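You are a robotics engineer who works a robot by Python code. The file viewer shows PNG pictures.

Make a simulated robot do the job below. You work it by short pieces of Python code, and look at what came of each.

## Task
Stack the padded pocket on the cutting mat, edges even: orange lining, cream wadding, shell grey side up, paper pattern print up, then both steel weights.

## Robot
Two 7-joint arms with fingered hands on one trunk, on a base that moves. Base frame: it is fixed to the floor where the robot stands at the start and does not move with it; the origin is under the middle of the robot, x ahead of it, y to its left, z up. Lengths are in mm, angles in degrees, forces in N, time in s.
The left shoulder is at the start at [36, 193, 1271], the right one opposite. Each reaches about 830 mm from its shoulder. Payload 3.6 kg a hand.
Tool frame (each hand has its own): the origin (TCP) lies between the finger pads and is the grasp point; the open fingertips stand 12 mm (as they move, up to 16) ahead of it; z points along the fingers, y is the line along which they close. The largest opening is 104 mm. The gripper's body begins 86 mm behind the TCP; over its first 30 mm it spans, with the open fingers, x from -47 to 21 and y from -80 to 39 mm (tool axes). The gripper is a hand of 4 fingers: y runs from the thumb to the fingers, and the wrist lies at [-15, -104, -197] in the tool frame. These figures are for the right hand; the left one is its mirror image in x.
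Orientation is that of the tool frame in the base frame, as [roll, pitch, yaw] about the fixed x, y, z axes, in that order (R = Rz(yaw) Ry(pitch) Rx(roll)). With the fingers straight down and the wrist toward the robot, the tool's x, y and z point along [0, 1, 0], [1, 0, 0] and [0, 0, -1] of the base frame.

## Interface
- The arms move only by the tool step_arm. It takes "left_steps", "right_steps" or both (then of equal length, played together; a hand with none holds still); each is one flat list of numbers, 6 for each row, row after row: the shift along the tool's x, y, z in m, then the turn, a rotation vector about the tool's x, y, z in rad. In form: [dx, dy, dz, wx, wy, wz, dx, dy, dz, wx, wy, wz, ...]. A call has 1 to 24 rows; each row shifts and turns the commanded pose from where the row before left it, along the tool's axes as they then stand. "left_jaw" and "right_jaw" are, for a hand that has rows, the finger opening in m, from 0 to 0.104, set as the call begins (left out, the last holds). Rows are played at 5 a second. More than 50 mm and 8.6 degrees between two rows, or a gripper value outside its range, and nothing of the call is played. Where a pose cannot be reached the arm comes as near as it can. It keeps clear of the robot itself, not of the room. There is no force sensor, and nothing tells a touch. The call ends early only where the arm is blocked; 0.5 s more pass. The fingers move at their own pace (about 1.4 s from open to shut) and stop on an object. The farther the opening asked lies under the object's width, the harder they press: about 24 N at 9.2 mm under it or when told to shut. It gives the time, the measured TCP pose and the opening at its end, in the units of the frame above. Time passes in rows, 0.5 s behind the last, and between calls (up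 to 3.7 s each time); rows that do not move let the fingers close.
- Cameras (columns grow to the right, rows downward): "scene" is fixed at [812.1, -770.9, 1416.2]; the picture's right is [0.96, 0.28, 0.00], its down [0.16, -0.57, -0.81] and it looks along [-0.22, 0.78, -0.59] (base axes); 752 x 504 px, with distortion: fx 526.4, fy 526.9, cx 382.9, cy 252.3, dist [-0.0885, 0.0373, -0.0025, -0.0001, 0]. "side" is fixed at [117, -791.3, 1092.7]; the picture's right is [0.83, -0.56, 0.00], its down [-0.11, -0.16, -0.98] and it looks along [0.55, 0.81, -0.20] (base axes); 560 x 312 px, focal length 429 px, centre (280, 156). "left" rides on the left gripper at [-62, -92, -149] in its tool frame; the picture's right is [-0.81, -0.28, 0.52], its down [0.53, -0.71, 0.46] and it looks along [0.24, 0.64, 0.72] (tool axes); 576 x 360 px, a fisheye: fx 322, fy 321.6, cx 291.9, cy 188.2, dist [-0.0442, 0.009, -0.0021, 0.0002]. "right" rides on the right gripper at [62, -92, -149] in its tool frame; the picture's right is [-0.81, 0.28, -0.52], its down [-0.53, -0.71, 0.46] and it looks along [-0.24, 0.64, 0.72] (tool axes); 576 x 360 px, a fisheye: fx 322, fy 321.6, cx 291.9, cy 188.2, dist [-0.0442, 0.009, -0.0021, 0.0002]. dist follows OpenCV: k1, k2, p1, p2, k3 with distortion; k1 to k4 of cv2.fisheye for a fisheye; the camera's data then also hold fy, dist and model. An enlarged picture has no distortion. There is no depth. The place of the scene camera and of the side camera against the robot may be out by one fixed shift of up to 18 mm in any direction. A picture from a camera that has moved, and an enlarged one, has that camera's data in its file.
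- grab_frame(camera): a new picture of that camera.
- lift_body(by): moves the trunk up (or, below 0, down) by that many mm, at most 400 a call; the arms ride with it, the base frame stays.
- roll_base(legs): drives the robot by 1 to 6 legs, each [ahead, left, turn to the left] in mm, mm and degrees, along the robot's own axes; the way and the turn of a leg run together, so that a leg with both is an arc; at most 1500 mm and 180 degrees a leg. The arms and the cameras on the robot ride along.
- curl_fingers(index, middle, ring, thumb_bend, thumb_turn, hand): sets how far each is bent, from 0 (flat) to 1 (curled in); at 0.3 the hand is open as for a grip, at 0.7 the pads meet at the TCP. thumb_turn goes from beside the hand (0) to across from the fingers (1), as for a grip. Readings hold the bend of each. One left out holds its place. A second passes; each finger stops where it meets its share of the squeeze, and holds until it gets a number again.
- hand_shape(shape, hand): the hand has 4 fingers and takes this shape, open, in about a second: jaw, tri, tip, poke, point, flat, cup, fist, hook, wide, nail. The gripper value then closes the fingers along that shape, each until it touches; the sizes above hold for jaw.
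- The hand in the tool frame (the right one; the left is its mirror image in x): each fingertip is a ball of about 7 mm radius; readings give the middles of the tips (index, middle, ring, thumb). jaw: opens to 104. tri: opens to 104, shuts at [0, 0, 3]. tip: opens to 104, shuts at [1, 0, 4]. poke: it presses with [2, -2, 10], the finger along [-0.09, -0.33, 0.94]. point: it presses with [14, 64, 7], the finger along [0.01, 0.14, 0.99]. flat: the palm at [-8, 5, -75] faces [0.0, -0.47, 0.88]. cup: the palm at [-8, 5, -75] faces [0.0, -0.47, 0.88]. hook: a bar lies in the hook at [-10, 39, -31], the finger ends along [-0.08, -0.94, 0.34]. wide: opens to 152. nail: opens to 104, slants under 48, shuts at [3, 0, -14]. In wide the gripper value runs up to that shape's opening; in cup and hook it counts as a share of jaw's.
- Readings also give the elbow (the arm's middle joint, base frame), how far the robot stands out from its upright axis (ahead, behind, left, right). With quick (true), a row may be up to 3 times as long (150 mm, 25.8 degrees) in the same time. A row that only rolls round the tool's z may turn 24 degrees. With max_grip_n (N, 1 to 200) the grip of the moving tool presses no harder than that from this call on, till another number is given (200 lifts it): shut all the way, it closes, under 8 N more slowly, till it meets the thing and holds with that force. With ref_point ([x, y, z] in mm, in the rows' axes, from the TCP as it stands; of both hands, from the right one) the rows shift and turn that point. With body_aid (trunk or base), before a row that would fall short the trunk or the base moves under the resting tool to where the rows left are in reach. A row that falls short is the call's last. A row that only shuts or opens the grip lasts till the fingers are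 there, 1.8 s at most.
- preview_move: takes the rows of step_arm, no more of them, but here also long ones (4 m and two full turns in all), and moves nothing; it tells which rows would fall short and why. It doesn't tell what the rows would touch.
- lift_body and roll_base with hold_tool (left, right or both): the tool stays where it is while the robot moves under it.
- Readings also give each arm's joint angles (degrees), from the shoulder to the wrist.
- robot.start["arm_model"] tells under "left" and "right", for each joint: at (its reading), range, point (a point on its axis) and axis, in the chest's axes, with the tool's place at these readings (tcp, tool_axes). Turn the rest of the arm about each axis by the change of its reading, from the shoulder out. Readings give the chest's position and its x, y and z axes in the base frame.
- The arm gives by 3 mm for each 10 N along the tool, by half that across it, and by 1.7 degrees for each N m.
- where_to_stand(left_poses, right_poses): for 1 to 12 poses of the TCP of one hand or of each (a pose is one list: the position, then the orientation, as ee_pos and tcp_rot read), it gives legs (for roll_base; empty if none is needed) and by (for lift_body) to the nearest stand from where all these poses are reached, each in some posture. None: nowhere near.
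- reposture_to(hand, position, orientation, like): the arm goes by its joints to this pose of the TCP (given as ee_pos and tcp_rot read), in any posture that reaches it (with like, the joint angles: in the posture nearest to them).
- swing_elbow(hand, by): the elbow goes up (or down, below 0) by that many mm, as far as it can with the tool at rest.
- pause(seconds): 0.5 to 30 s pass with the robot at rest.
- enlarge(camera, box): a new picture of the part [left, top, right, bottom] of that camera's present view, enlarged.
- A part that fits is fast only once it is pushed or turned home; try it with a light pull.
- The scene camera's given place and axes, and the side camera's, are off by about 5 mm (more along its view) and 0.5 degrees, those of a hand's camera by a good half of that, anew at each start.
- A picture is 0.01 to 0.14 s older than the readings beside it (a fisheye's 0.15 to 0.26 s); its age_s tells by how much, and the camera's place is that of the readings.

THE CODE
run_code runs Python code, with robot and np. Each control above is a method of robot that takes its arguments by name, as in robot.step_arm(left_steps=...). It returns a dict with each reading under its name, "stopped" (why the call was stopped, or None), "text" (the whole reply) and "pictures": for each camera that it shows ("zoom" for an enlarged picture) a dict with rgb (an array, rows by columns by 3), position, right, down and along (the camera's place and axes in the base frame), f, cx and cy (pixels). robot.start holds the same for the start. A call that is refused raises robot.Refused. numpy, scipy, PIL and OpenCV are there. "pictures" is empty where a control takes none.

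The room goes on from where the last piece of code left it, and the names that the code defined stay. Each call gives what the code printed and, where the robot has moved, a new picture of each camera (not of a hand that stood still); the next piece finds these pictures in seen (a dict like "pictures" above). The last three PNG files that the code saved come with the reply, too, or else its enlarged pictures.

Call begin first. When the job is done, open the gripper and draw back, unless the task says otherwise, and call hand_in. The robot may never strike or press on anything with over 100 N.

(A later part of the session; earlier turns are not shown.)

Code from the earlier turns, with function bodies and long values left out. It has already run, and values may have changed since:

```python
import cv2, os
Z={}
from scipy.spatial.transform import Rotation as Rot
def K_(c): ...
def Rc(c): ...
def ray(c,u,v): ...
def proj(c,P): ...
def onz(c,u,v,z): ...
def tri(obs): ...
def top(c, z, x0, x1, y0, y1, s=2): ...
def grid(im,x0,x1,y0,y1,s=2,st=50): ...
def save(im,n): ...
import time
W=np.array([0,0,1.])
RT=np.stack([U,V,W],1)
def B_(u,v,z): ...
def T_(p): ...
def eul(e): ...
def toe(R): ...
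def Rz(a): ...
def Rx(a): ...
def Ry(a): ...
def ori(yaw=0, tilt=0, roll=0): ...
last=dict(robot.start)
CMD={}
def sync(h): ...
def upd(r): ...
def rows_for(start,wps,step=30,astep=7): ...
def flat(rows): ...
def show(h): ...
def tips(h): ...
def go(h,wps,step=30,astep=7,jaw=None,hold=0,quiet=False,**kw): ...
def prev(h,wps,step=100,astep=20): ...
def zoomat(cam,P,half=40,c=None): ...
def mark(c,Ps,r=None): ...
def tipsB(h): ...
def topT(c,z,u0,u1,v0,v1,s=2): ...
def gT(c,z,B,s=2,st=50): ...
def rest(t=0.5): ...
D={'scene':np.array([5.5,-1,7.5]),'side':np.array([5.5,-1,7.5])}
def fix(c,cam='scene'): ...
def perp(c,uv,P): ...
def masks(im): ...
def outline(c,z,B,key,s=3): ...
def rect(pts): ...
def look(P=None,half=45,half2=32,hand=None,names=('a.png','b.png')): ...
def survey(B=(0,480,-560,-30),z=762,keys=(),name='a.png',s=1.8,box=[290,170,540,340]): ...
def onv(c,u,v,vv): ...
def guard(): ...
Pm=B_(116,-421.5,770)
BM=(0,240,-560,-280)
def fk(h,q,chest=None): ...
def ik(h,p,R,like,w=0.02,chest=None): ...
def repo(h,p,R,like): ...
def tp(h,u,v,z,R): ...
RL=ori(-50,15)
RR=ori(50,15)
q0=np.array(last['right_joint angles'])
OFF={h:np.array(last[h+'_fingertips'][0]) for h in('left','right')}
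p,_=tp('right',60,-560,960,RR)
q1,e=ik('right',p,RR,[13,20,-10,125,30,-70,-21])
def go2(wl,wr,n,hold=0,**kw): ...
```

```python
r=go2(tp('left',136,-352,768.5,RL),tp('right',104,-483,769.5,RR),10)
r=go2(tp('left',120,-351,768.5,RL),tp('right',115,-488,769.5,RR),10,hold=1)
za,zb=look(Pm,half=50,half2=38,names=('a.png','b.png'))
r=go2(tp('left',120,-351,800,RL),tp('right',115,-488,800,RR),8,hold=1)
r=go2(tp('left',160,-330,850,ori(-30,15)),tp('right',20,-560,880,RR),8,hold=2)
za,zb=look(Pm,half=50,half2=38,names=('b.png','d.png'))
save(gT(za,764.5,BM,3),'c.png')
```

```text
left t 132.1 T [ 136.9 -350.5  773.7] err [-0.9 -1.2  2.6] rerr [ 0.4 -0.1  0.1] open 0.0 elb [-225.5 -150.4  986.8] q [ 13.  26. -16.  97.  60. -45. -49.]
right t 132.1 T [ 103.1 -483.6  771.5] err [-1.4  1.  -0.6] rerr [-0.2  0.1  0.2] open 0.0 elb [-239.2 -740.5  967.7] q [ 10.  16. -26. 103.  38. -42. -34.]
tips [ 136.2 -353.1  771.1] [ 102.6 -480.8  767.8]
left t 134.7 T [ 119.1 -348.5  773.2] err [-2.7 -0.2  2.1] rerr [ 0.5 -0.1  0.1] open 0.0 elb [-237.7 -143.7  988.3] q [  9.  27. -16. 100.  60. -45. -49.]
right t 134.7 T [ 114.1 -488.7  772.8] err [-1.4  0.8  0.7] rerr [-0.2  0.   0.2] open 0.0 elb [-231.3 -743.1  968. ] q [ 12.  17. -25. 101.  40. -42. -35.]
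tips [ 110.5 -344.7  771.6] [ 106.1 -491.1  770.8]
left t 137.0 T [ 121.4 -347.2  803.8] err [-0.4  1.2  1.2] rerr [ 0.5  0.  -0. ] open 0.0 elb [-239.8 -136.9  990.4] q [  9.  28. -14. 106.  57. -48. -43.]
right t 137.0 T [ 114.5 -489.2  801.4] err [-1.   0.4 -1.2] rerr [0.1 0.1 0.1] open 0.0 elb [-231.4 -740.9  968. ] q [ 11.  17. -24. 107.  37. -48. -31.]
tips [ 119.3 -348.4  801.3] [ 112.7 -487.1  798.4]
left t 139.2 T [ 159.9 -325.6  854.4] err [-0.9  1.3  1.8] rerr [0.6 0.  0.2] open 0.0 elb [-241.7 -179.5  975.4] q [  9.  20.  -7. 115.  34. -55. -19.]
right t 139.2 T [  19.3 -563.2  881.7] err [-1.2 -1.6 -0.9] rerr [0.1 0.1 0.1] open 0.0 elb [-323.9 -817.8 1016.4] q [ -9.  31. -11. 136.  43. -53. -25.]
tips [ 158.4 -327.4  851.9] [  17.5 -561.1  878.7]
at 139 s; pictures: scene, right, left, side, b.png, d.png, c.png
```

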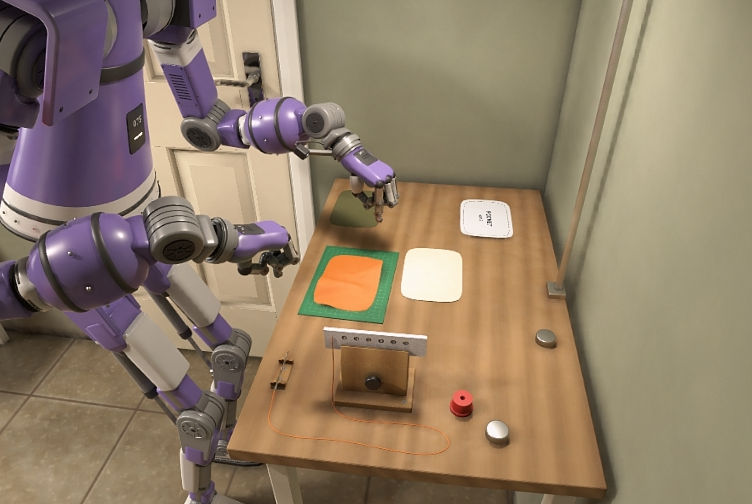

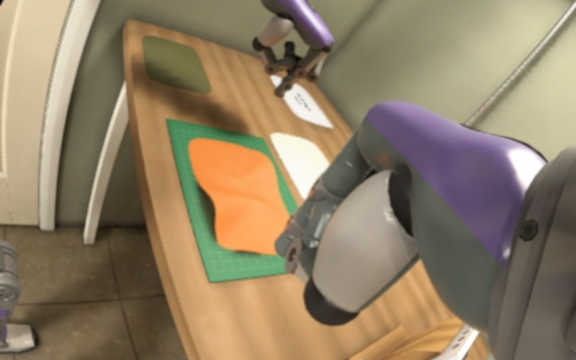

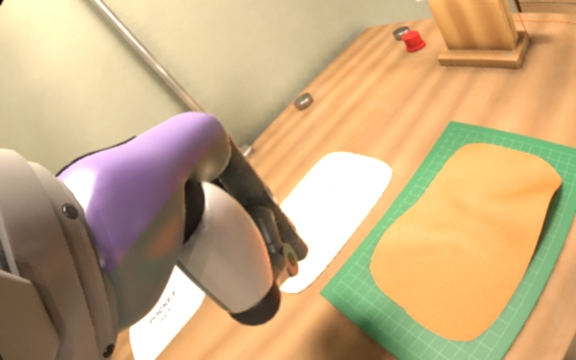

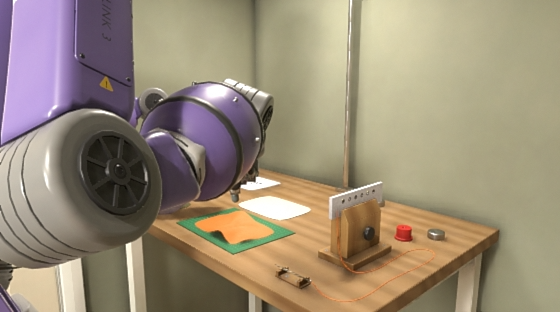

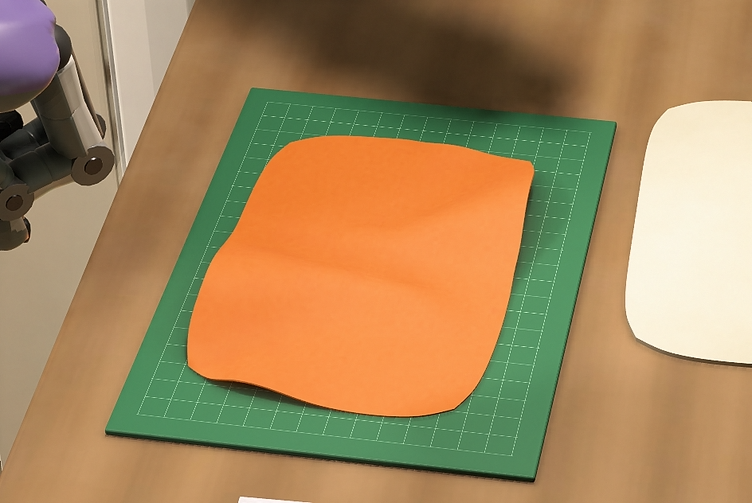

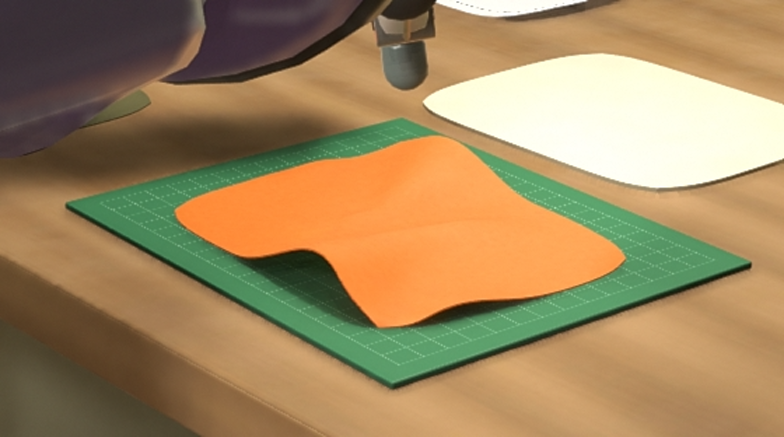

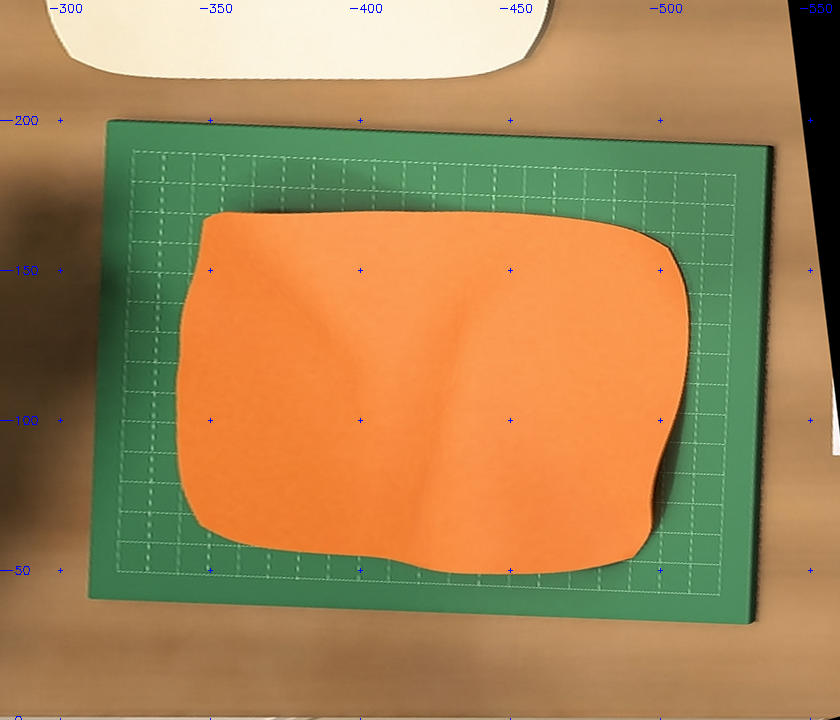

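```python
RL=ori(-30,15); RR=ori(50,15)
BIAS={'left':np.array([-0.7,1,1.6]),'right':np.array([-1.3,0.3,-0.6])}
def tp(h,u,v,z,R): return (B_(*(np.array([u,v,z])-BIAS[h]))-R@OFF[h],R)
def stretch(a,b,a2,b2,zc=770,zup=805,n=6):
    go2(tp('left',*a,zup,RL),tp('right',*b,zup,RR),8); guard()
    go2(tp('left',*a,zc+8,RL),tp('right',*b,zc+8,RR),4)
    go2(tp('left',*a,zc,RL),tp('right',*b,zc,RR),4)
    go2(tp('left',*a2,zc,RL),tp('right',*b2,zc,RR),n,hold=1)
    look(Pm,half=50,half2=38,names=('a.png','d.png'))
    go2(tp('left',*a2,zc+12,RL),tp('right',*b2,zc+12,RR),5)
    go2(tp('left',*a2,zup,RL),tp('right',*b2,zup,RR),3)
def away():
    go2(tp('left',160,-320,860,ori(-30,15)),tp('right',20,-560,880,RR),8,hold=2); guard()
stretch((74,-360),(66,-482),(74,-356),(66,-491),zc=769.3)
away()
za,zb=look(Pm,half=50,half2=38,names=('b.png','c.png'))
```

```text
left t 141.1 T [  73.3 -356.2  807.6] err [-2.2  1.7  1.6] rerr [0.5 0.1 0.2] open 0.0 elb [-330.2 -197.2  983.3] q [ -8.  16.  -9. 120.  27. -44. -22.]
right t 141.1 T [  66.5 -484.1  806. ] err [-1.3 -0.2 -2.2] rerr [0.1 0.1 0.1] open 0.0 elb [-275.4 -742.4  970.2] q [  3.  17. -24. 115.  33. -48. -30.]
tips [  71.8 -358.1  805.1] [  64.7 -481.9  803. ]
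left t 142.3 T [  74.6 -356.9  779.1] err [-0.9  1.   0.8] rerr [0.4 0.2 0.4] open 0.0 elb [-324.3 -196.3  982.5] q [ -7.  16. -10. 114.  28. -39. -24.]
right t 142.3 T [  68.5 -483.3  780.4] err [ 0.7  0.6 -0.1] rerr [0.1 0.1 0.1] open 0.0 elb [-273.3 -742.5  971.2] q [  3.  17. -25. 109.  35. -43. -32.]
tips [  73.1 -358.8  776.6] [  66.8 -481.2  777.4]
left t 143.6 T [  74.  -356.6  773.6] err [-1.4  1.2  3.3] rerr [0.3 0.3 0.2] open 0.0 elb [-328.6 -196.8  982.5] q [ -7.  16. -11. 113.  29. -37. -24.]
right t 143.6 T [  67.4 -484.5  772.2] err [-0.4 -0.6 -0.3] rerr [-0.   0.1  0.1] open 0.0 elb [-273.3 -742.5  971.2] q [  4.  17. -25. 108.  35. -42. -33.]
tips [  72.2 -359.7  770.4] [  67.  -482.2  769.2]
left t 145.5 T [  73.2 -352.5  773.8] err [-2.3  1.3  3.5] rerr [0.4 0.1 0.2] open 0.0 elb [-327.  -192.4  984.8] q [ -7.  17. -10. 113.  30. -37. -24.]
right t 145.5 T [  67.2 -492.8  772.8] err [-0.6  0.1  0.3] rerr [-0.   0.1  0.1] open 0.0 elb [-271.3 -751.4  975.4] q [  4.  19. -25. 108.  37. -41. -33.]
tips [  74.7 -356.2  770.3] [  66.8 -490.4  769.8]
left t 146.9 T [  73.7 -351.8  783.1] err [-1.8  2.1  0.8] rerr [0.6 0.2 0.1] open 0.0 elb [-328.4 -193.   984.4] q [ -7.  17. -10. 115.  29. -39. -23.]
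right t 146.9 T [  67.5 -492.7  784.2] err [-0.3  0.2 -0.3] rerr [0.1 0.1 0.1] open 0.0 elb [-275.2 -752.9  974.6] q [  3.  19. -24. 111.  36. -43. -32.]
tips [  73.3 -354.7  780.8] [  65.3 -490.7  781.9]
left t 147.8 T [  75.2 -352.8  807.9] err [-0.3  1.1  1.9] rerr [0.5 0.2 0.1] open 0.0 elb [-331.  -195.9  983.2] q [ -8.  16.  -8. 120.  28. -44. -22.]
right t 147.8 T [  66.5 -494.2  808.1] err [-1.3 -1.3 -0.1] rerr [0.1 0.1 0.1] open 0.0 elb [-273.3 -750.2  969.9] q [  3.  19. -23. 116.  34. -48. -29.]
tips [  74.8 -355.6  805.6] [  64.3 -492.2  805.8]
left t 150.0 T [ 161.3 -317.1  862.1] err [-0.2  0.8  1.1] rerr [0.6 0.1 0.1] open 0.0 elb [-240.1 -169.   977.6] q [  9.  21.  -6. 116.  36. -56. -18.]
right t 150.0 T [  20.7 -562.6  883.4] err [-1.1 -0.7  0.2] rerr [0.1 0.1 0.1] open 0.0 elb [-318.8 -821.2 1016.2] q [ -8.  32. -11. 136.  43. -53. -24.]
tips [ 160.9 -320.   859.8] [  18.5 -560.5  881.1]
at 150 s; pictures: scene, left, side, d.png, b.png, c.png
```

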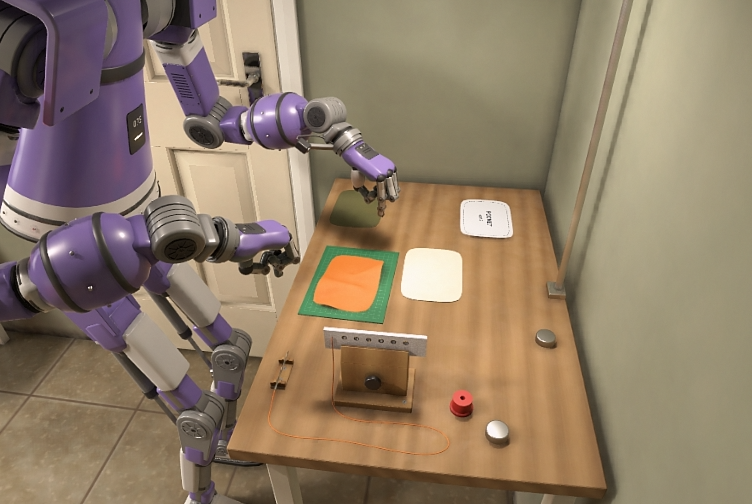

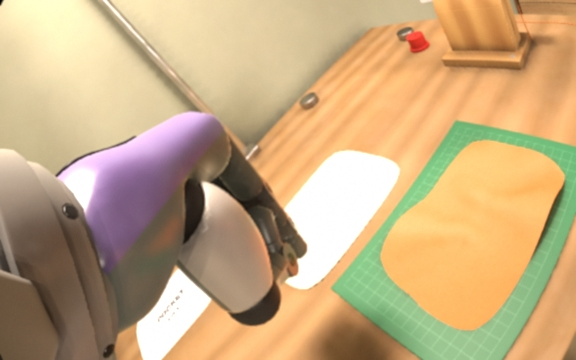

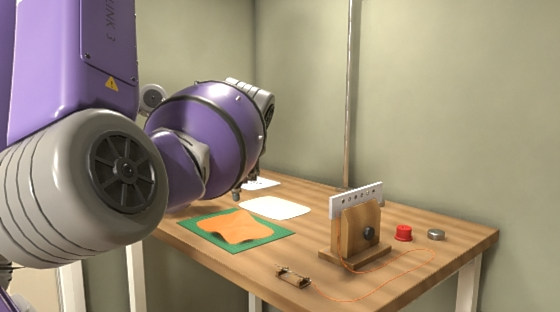

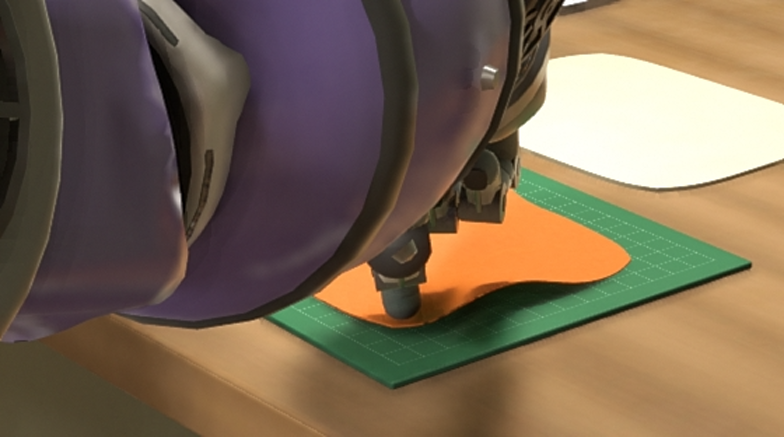

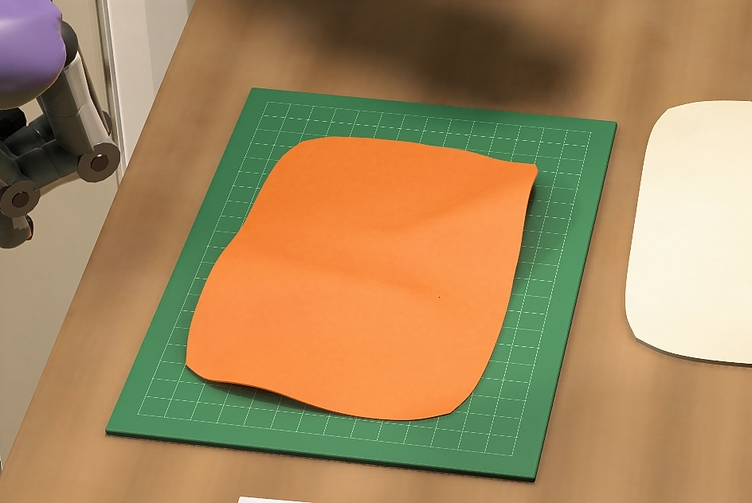

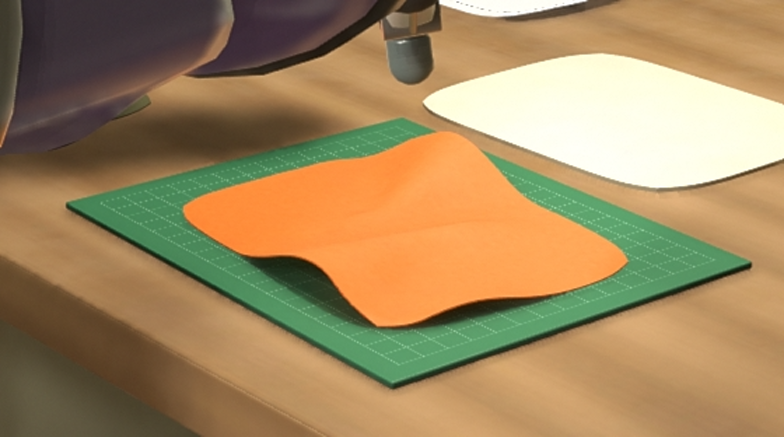

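```python
def zoomhand(h,P,half=70):
    c=robot.grab_frame(camera=h)['pictures'][h]
    u,v=proj(c,P); box=[max(0,u-half),max(0,v-half),min(576,u+half),min(360,v+half)]
    return robot.enlarge(camera=h,box=[int(b) for b in box])['pictures']['zoom']
def enh(im,ch=1):
    g=cv2.GaussianBlur(im[...,ch].astype(np.float32),(0,0),1.5); m=masks(im)['lin']|((im[...,0]>200)&(im[...,2]<130)&(im[...,1]<180))
    lo,hi=np.percentile(g[m],[1,99]); return np.clip((g-lo)/(hi-lo)*255,0,255).astype(np.uint8)
rest(0.5)
zl=zoomhand('left',B_(112,-420,768),110); save(zl['rgb'],'a.png')
zc=fix(zoomat('scene',Pm-D['scene'],32)); save(enh(zc['rgb']),'b.png')
zr=zoomhand('right',B_(112,-420,768),70); save(zr['rgb'],'c.png')
```

```text
at 151 s; pictures: scene, side, a.png, b.png, c.png
```

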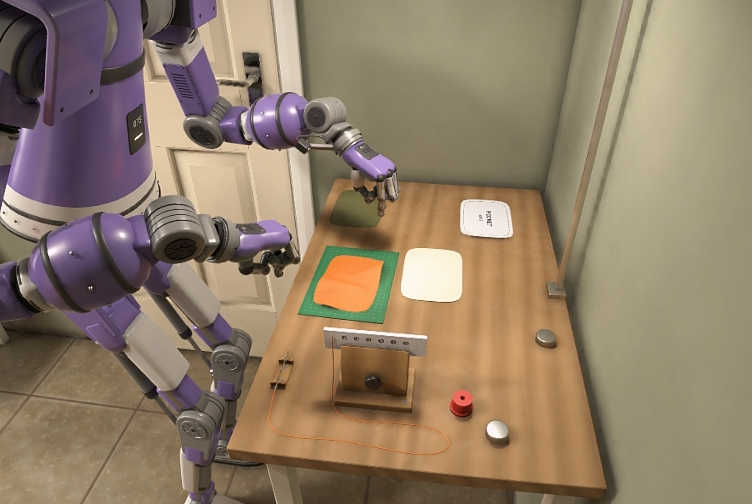

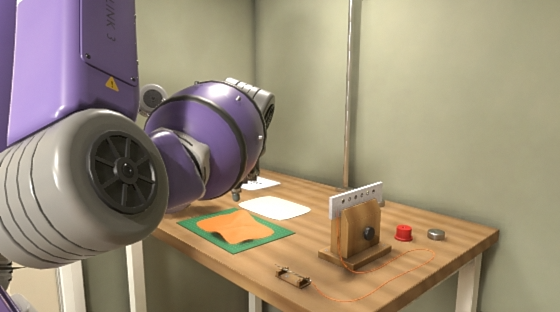

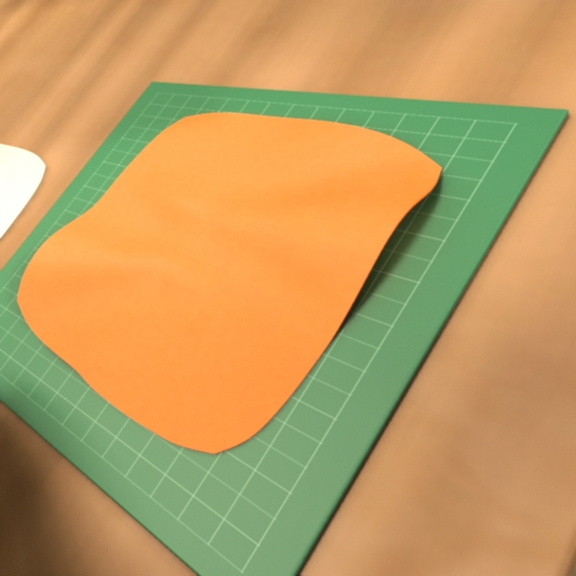

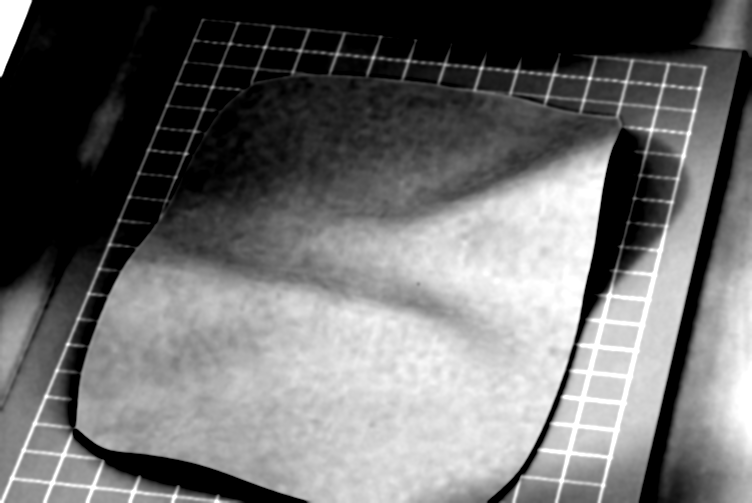

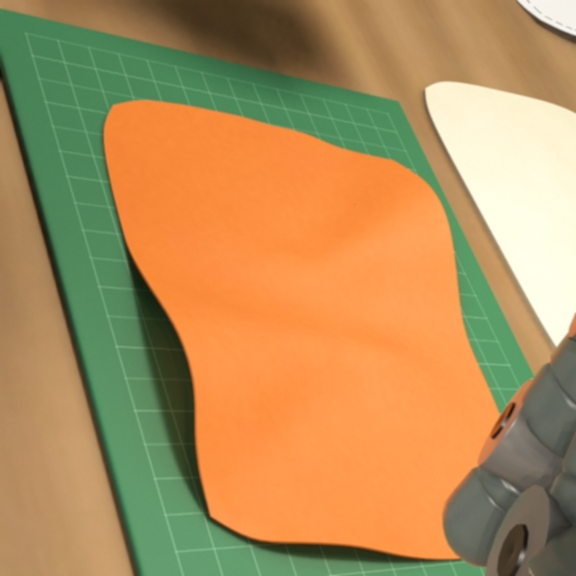

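```python
def press(h,u,v,zc,R,zup=805,q=True):
    go(h,[tp(h,u,v,zup,R)],step=25,quiet=True); guard()
    go(h,[tp(h,u,v,zc+12,R)],step=6,quiet=True)
    go(h,[tp(h,u,v,zc,R)],step=3,hold=1,quiet=True); print(h,tips(h)[0])
def unpress(h,dz=35):
    p,R=CMD[h]; go(h,[(p+W*8,R)],step=3,quiet=True); go(h,[(p+W*dz,R)],step=12,quiet=True)
def two(a,b): return np.hstack([a,b])
def snap():
    za=fix(zoomat('scene',Pm-D['scene'],42)); zb=fix(zoomat('side',Pm-D['side'],30),'side')
    return np.hstack([za['rgb'][:,60:-60],cv2.resize(zb['rgb'],(904,503))[:,60:-60]]) if za['rgb'].shape[0]==503 else np.hstack([cv2.resize(za['rgb'],(752,503))[:,60:-60],cv2.resize(zb['rgb'],(904,503))[:,60:-60]])
go('right',[tp('right',10,-600,930,RR)],quiet=True)
press('left',66,-428,769.3,RL); save(snap(),'a.png')
unpress('left'); press('left',118,-420,769.3,RL); save(snap(),'b.png')
unpress('left'); go('left',[tp('left',160,-320,860,RL)],hold=2); save(snap(),'c.png')
```

```text
left [  65.3 -426.2  769.9]
left [ 117.4 -418.7  770. ]
left t 165.0 T [ 159.6 -318.1  864. ] err [-1.9 -0.2  3. ] rerr [0.6 0.1 0.2] open 0.0 elb [-233.4 -131.8  991.6] q [ 10.  28. -11. 117.  35. -52. -10.]
at 165 s; pictures: scene, right, side, a.png, b.png, c.png
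```

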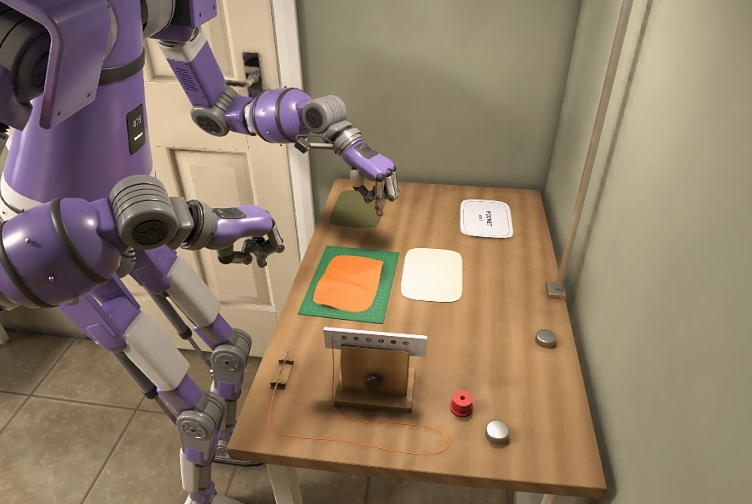

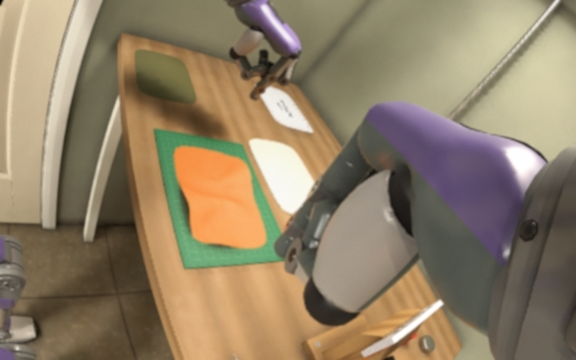

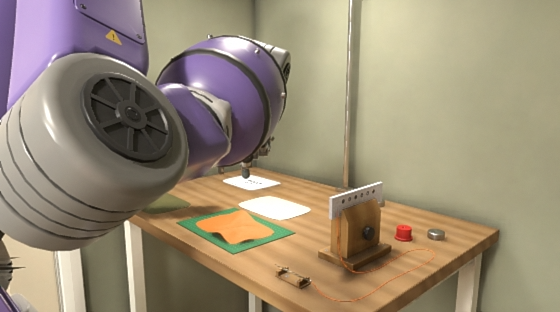

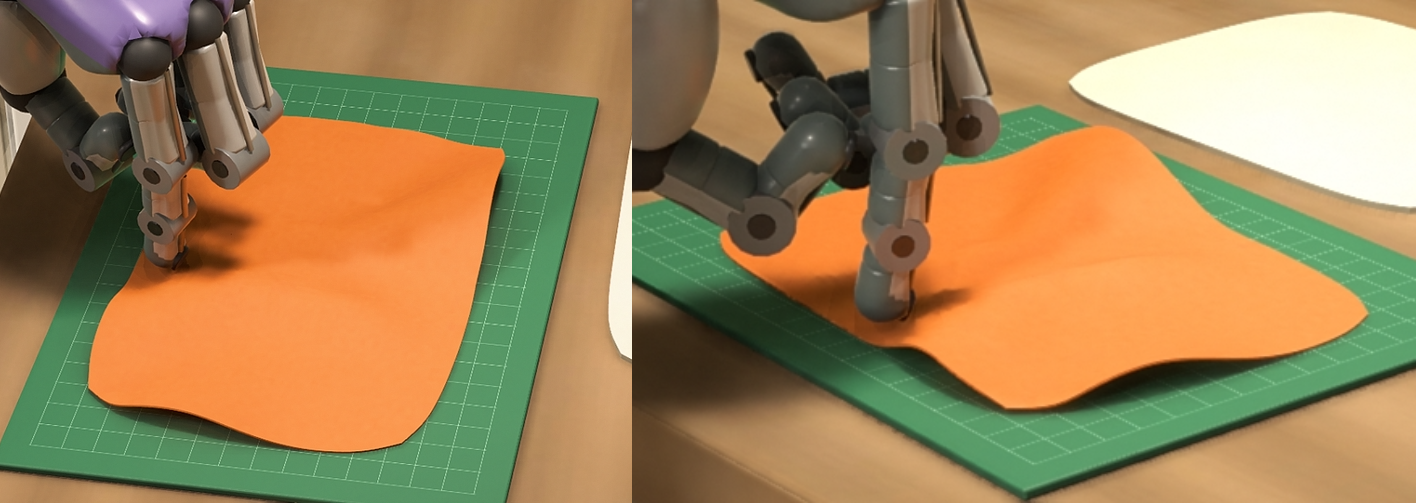

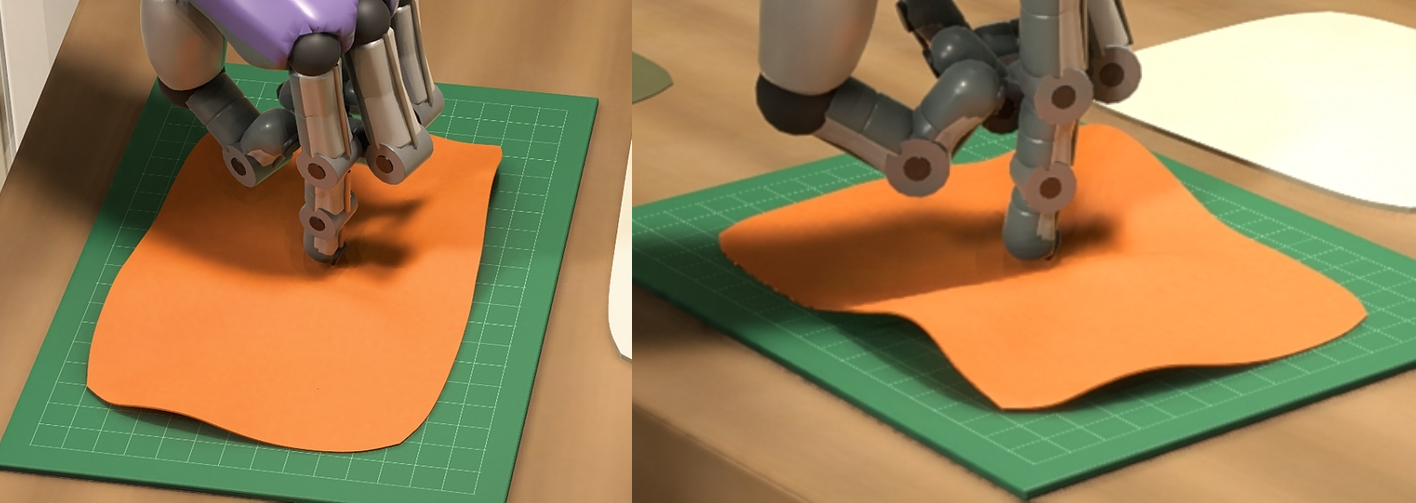

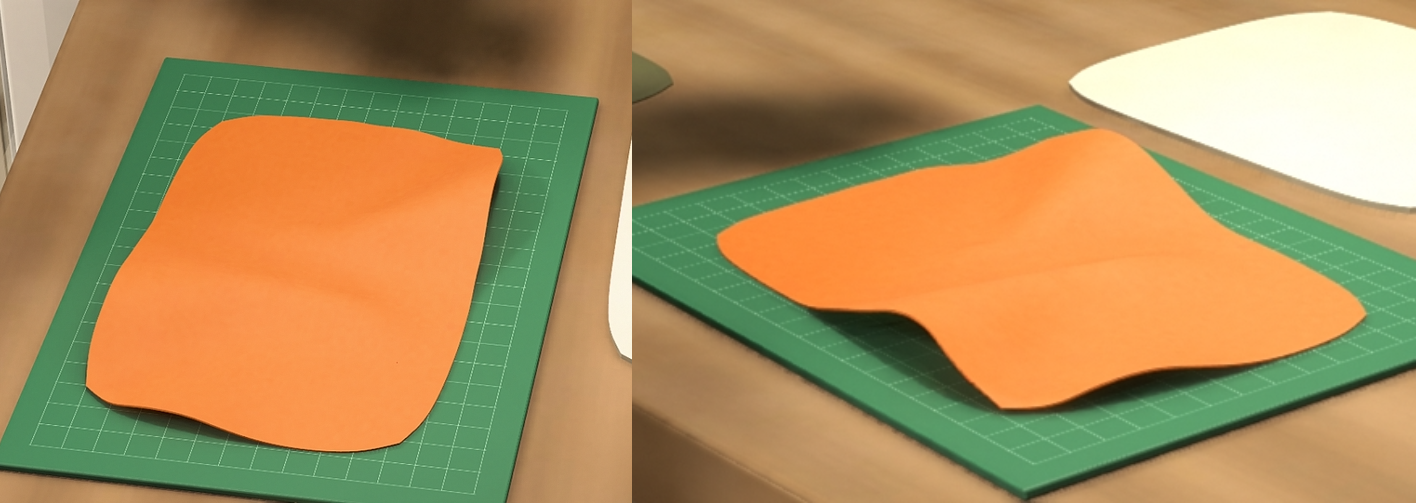

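```python
r=upd(robot.swing_elbow(hand='left',by=-20)); sync('left'); show('left')
RL=ori(-45,15); RR=ori(35,15)
import io,contextlib
def quiet(f,*a,**k):
    with contextlib.redirect_stdout(io.StringIO()) as o:
        try: return f(*a,**k)
        except Exception as e:
            err=e
    print(o.getvalue()[-1500:]); raise err
def stretch(a,b,a2,b2,zc=769.3,zup=810,n=6):
    quiet(go2,tp('left',*a,zup,RL),tp('right',*b,zup,RR),10); guard()
    quiet(go2,tp('left',*a,zc+8,RL),tp('right',*b,zc+8,RR),5)
    go2(tp('left',*a,zc,RL),tp('right',*b,zc,RR),4)
    go2(tp('left',*a2,zc,RL),tp('right',*b2,zc,RR),n,hold=1)
    save(snap(),'a.png')
    quiet(go2,tp('left',*a2,zc+12,RL),tp('right',*b2,zc+12,RR),5)
    quiet(go2,tp('left',*a2,zup,RL),tp('right',*b2,zup,RR),3)
def away():
    quiet(go2,tp('left',170,-340,860,ori(-20,15)),tp('right',10,-600,930,ori(50,15)),10,hold=2); guard()
stretch((156,-410),(70,-418),(163,-409),(63,-419),zc=768.5)
away(); save(snap(),'b.png')
```

```text
left t 165.8 T [ 161.1 -317.6  863.2] err [0. 0. 0.] rerr [0. 0. 0.] open 0.0 elb [-240.9 -168.8  974.5] q [  9.  20.  -5. 116.  36. -56. -19.]
left t 171.0 T [ 157.6 -409.6  772.8] err [-0.6 -1.4  3.3] rerr [-0.5 -0.2  0. ] open 0.0 elb [-213.8 -199.   968.6] q [ 15.  16. -19.  96.  45. -43. -38.]
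right t 171.0 T [  71.3 -419.4  773.5] err [-0.1  0.6  1.8] rerr [ 0.2  0.3 -0.3] open 0.0 elb [-264.7 -706.7  962.9] q [  6.  11. -38. 106.  -4. -39.   7.]
tips [ 156.5 -411.2  770. ] [  70.6 -417.2  770.3]
left t 173.0 T [ 164.3 -408.5  773.3] err [-1.  -1.3  3.8] rerr [-0.5 -0.3  0. ] open 0.0 elb [-203.3 -197.   969. ] q [ 16.  16. -19.  94.  45. -43. -39.]
right t 173.0 T [  63.8 -420.8  773.9] err [-0.5  0.1  2.2] rerr [-0.1  0.3 -0.2] open 0.0 elb [-271.9 -707.1  963.3] q [  5.  11. -38. 107.  -4. -39.   7.]
tips [ 163.2 -410.7  770. ] [  64.9 -416.3  770.6]
at 178 s; pictures: scene, left, side, a.png, b.png
```

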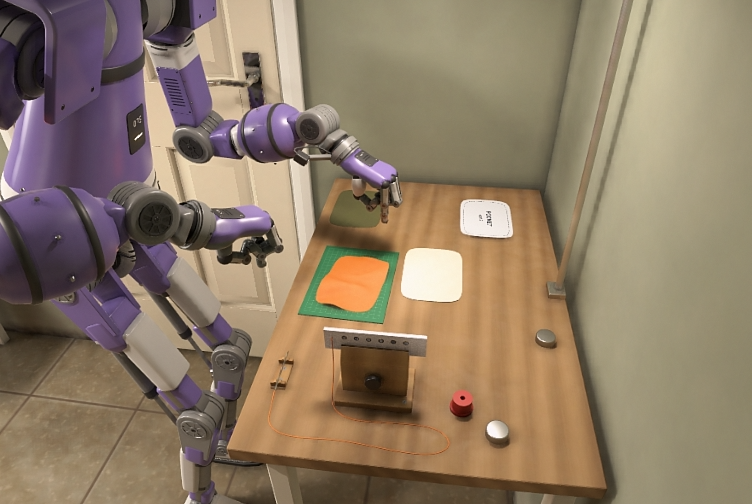

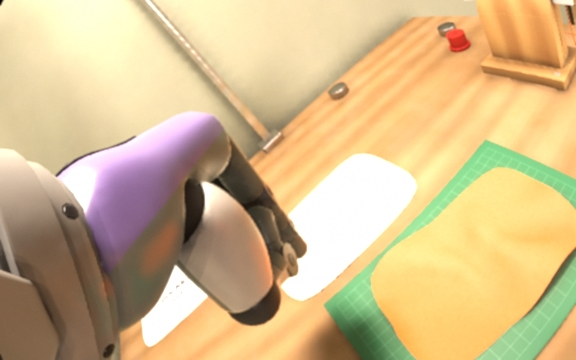

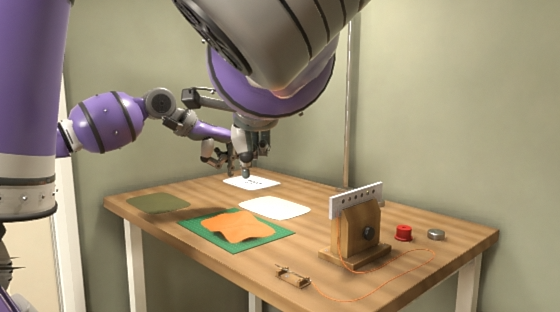

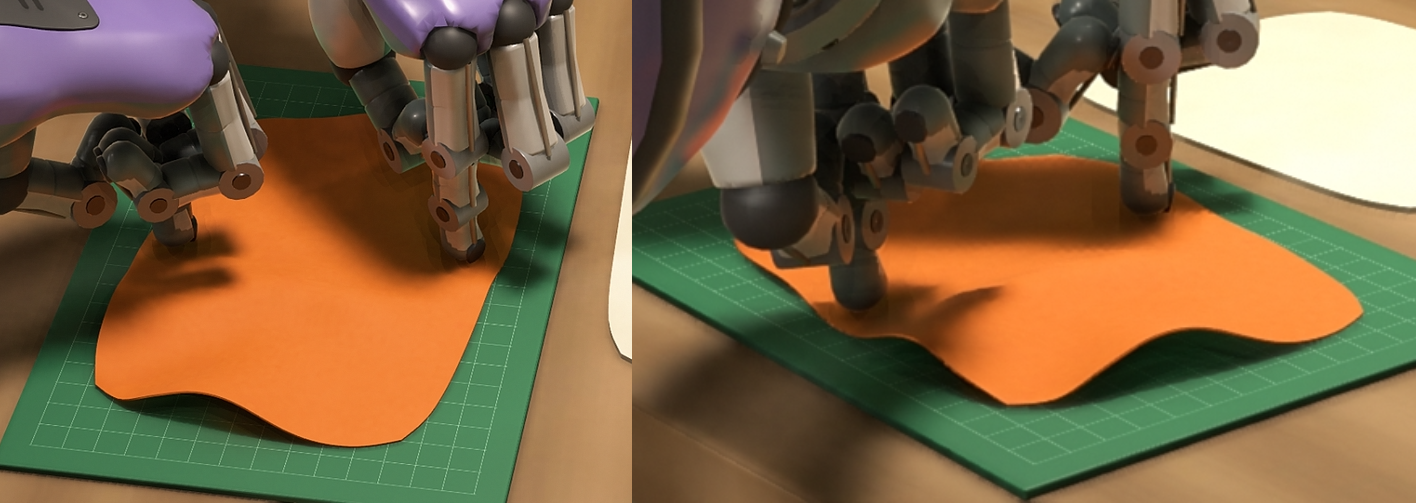

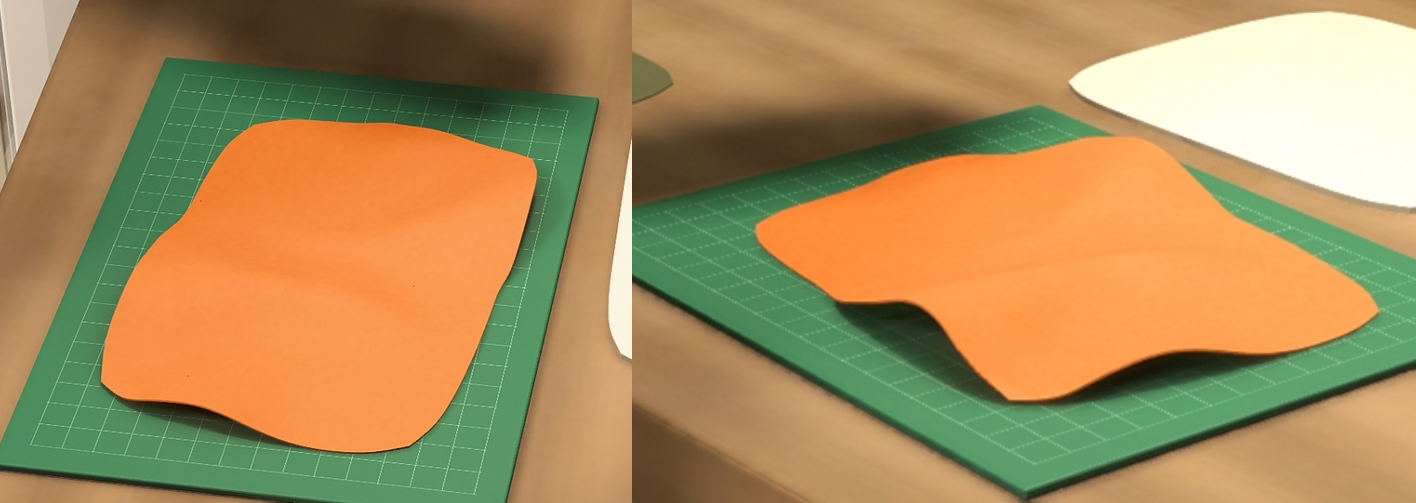

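```python
r=go('left',[tp('left',150,-345,815,ori(-10,0))],hold=3); guard()
rest(0.5)
zl=zoomhand('left',B_(118,-420,768),120); save(zl['rgb'],'a.png')
def hp(im,s=12,g=12):
    a=im[...,1].astype(np.float32); a=cv2.GaussianBlur(a,(0,0),1.0); b=cv2.GaussianBlur(a,(0,0),s)
    return np.clip(128+(a-b)*g,0,255).astype(np.uint8)
BL=(45,195,-520,-330)
t=topT(zl,767,*BL,s=4); save(hp(t,14,25),'b.png')
print(sorted(os.listdir('.'))[-30:], len(os.listdir('.')))
```

```text
left t 179.5 T [ 149.3 -342.6  815.7] err [-1.7  0.3 -0.4] rerr [-0.2  0.1 -0.2] open 0.0 elb [-221.  -215.2  964.8] q [ 14.  13. -16. 112.   5. -69.  11.]
['.link', '.mark', '.new', '.shown', 'a.png', 'b.png', 'c.png', 'd.png', 'now.json', 'pics', 'printed.txt'] 11
at 180 s; pictures: scene, left, side, a.png, b.png
```

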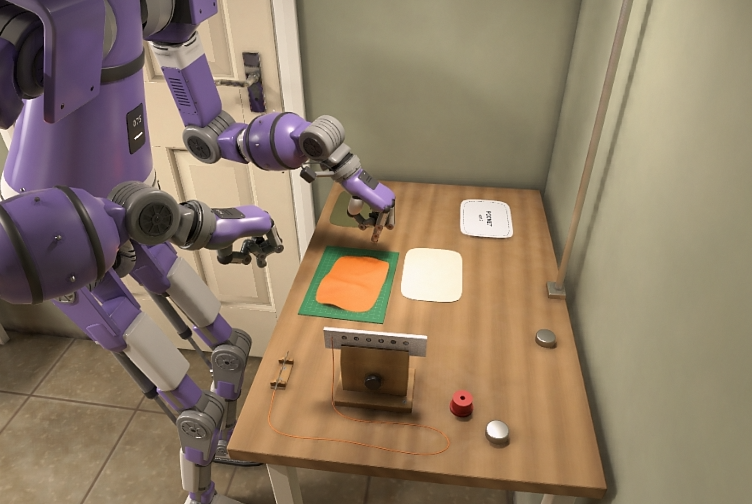

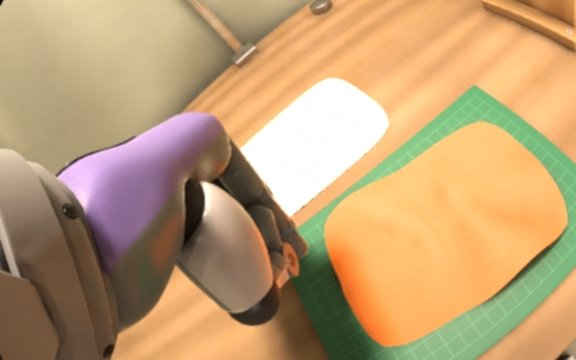

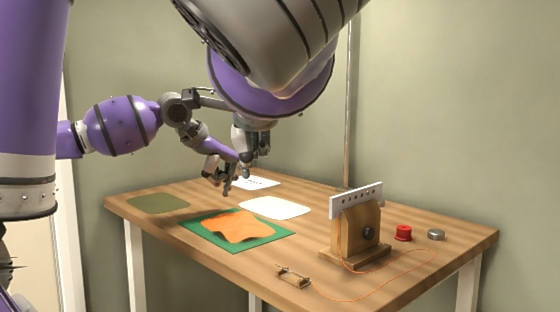

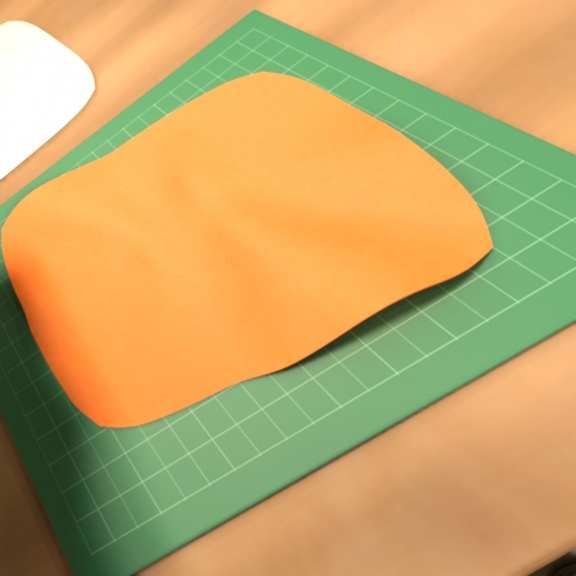

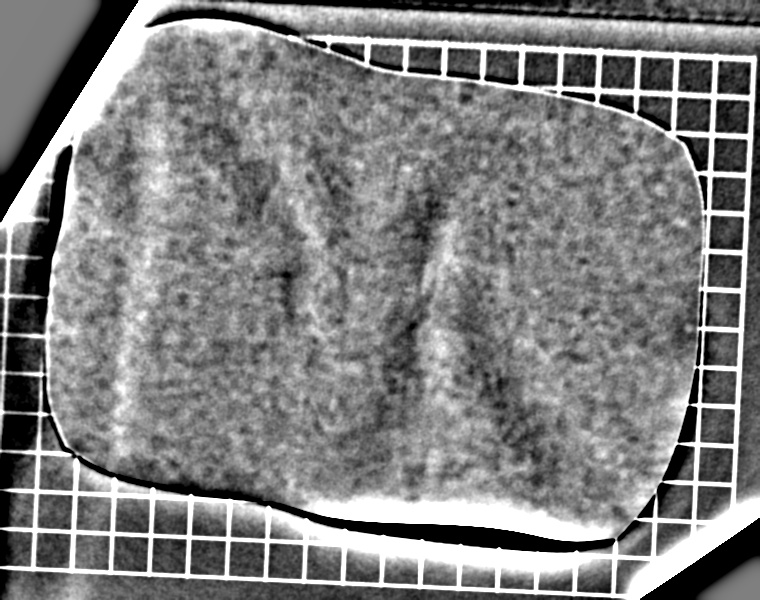

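```python
s0=snap(); t0=time.time(); rest(30); rest(30); print(time.time()-t0); s1=snap()
save(np.vstack([s0,s1]),'a.png')
```

```text
43.16979694366455
at 240 s; pictures: scene, side, a.png
```

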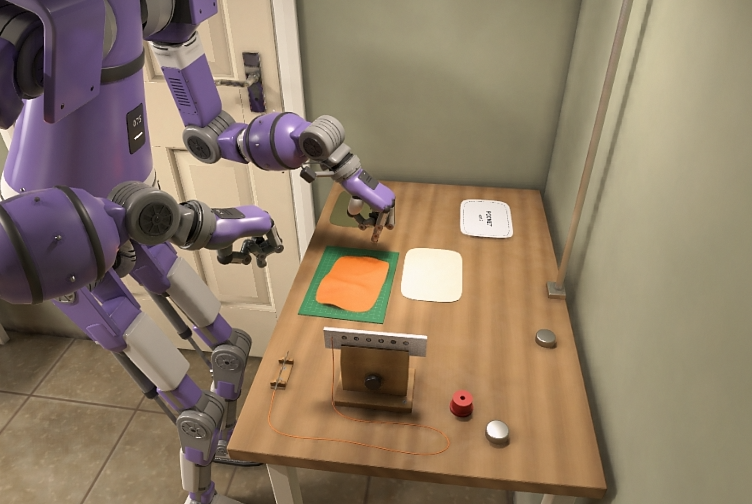

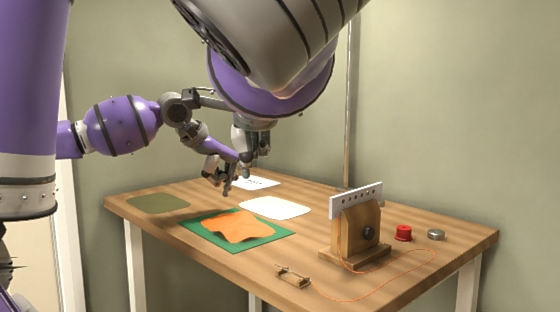

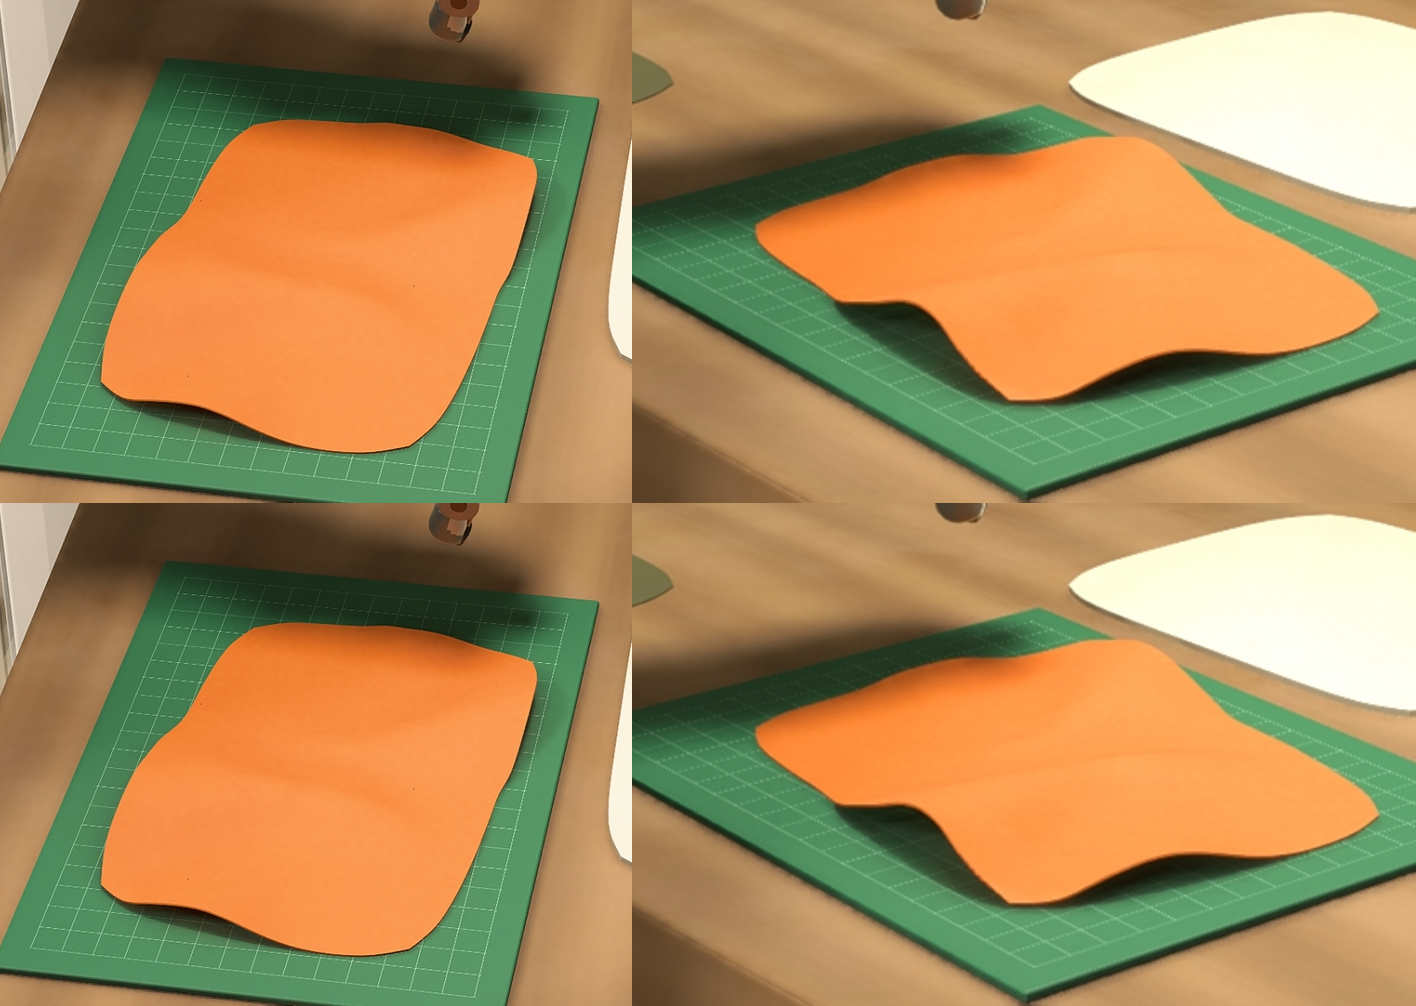

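```python
def views():
    za=fix(zoomat('scene',Pm-D['scene'],42)); zb=fix(zoomat('side',Pm-D['side'],30),'side'); return za,zb
za,zb=views()
save(gT(za,764.5,BM,3),'a.png')
save(gT(fix(Z['sh']),761.5,(150,330,-260,-40),3),'b.png')
```

```text
at 240 s; pictures: a.png, b.png
```

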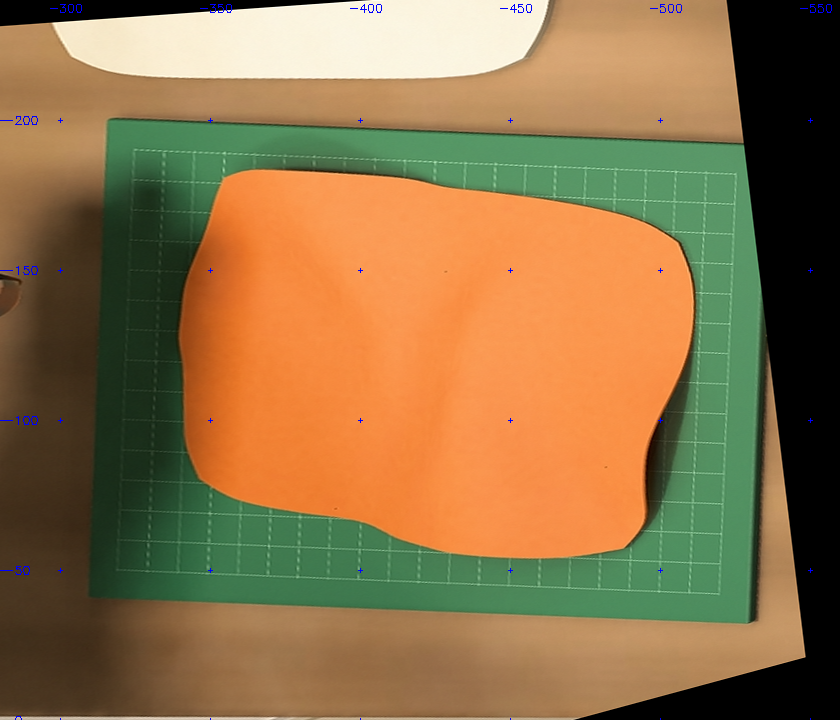

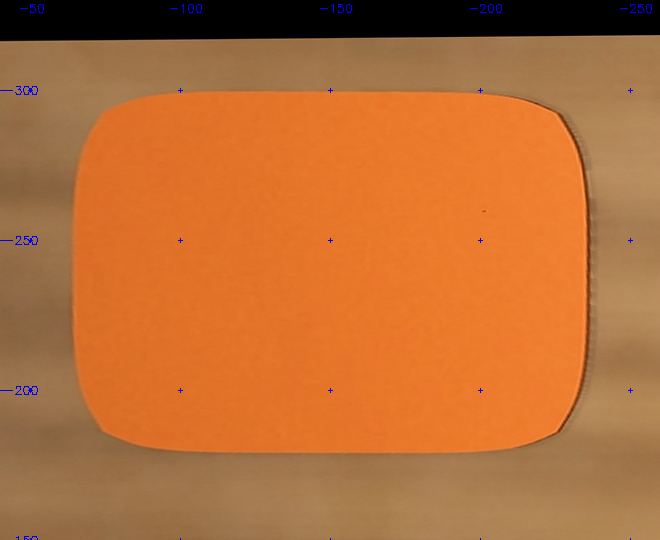

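```python
RL=ori(-35,15); RR=ori(45,15)
stretch((88,-360),(152,-493),(84,-354),(155,-498),zc=769.0)
away(); s1=snap(); save(s1,'b.png')
za,zb=views(); save(gT(za,764.5,BM,3),'c.png')
```

```text
Traceback (most recent call last):
  File "code48", line 3, in <module>
    stretch((88,-360),(152,-493),(84,-354),(155,-498),zc=769.0)
    ~~~~~~~^^^^^^^^^^^^^^^^^^^^^^^^^^^^^^^^^^^^^^^^^^^^^^^^^^^^
  File "code44", line 12, in stretch
    quiet(go2,tp('left',*a,zup,RL),tp('right',*b,zup,RR),10); guard()
                                                              ~~~~~^^
  File "code27", line 3, in guard
    e=T_(last['left_elbow']); assert e[1]<-130 , e
                                     ^^^^^^^^^
AssertionError: [-280.7 -119.9 1004.5]
at 242 s; pictures: scene, right, left, side
```

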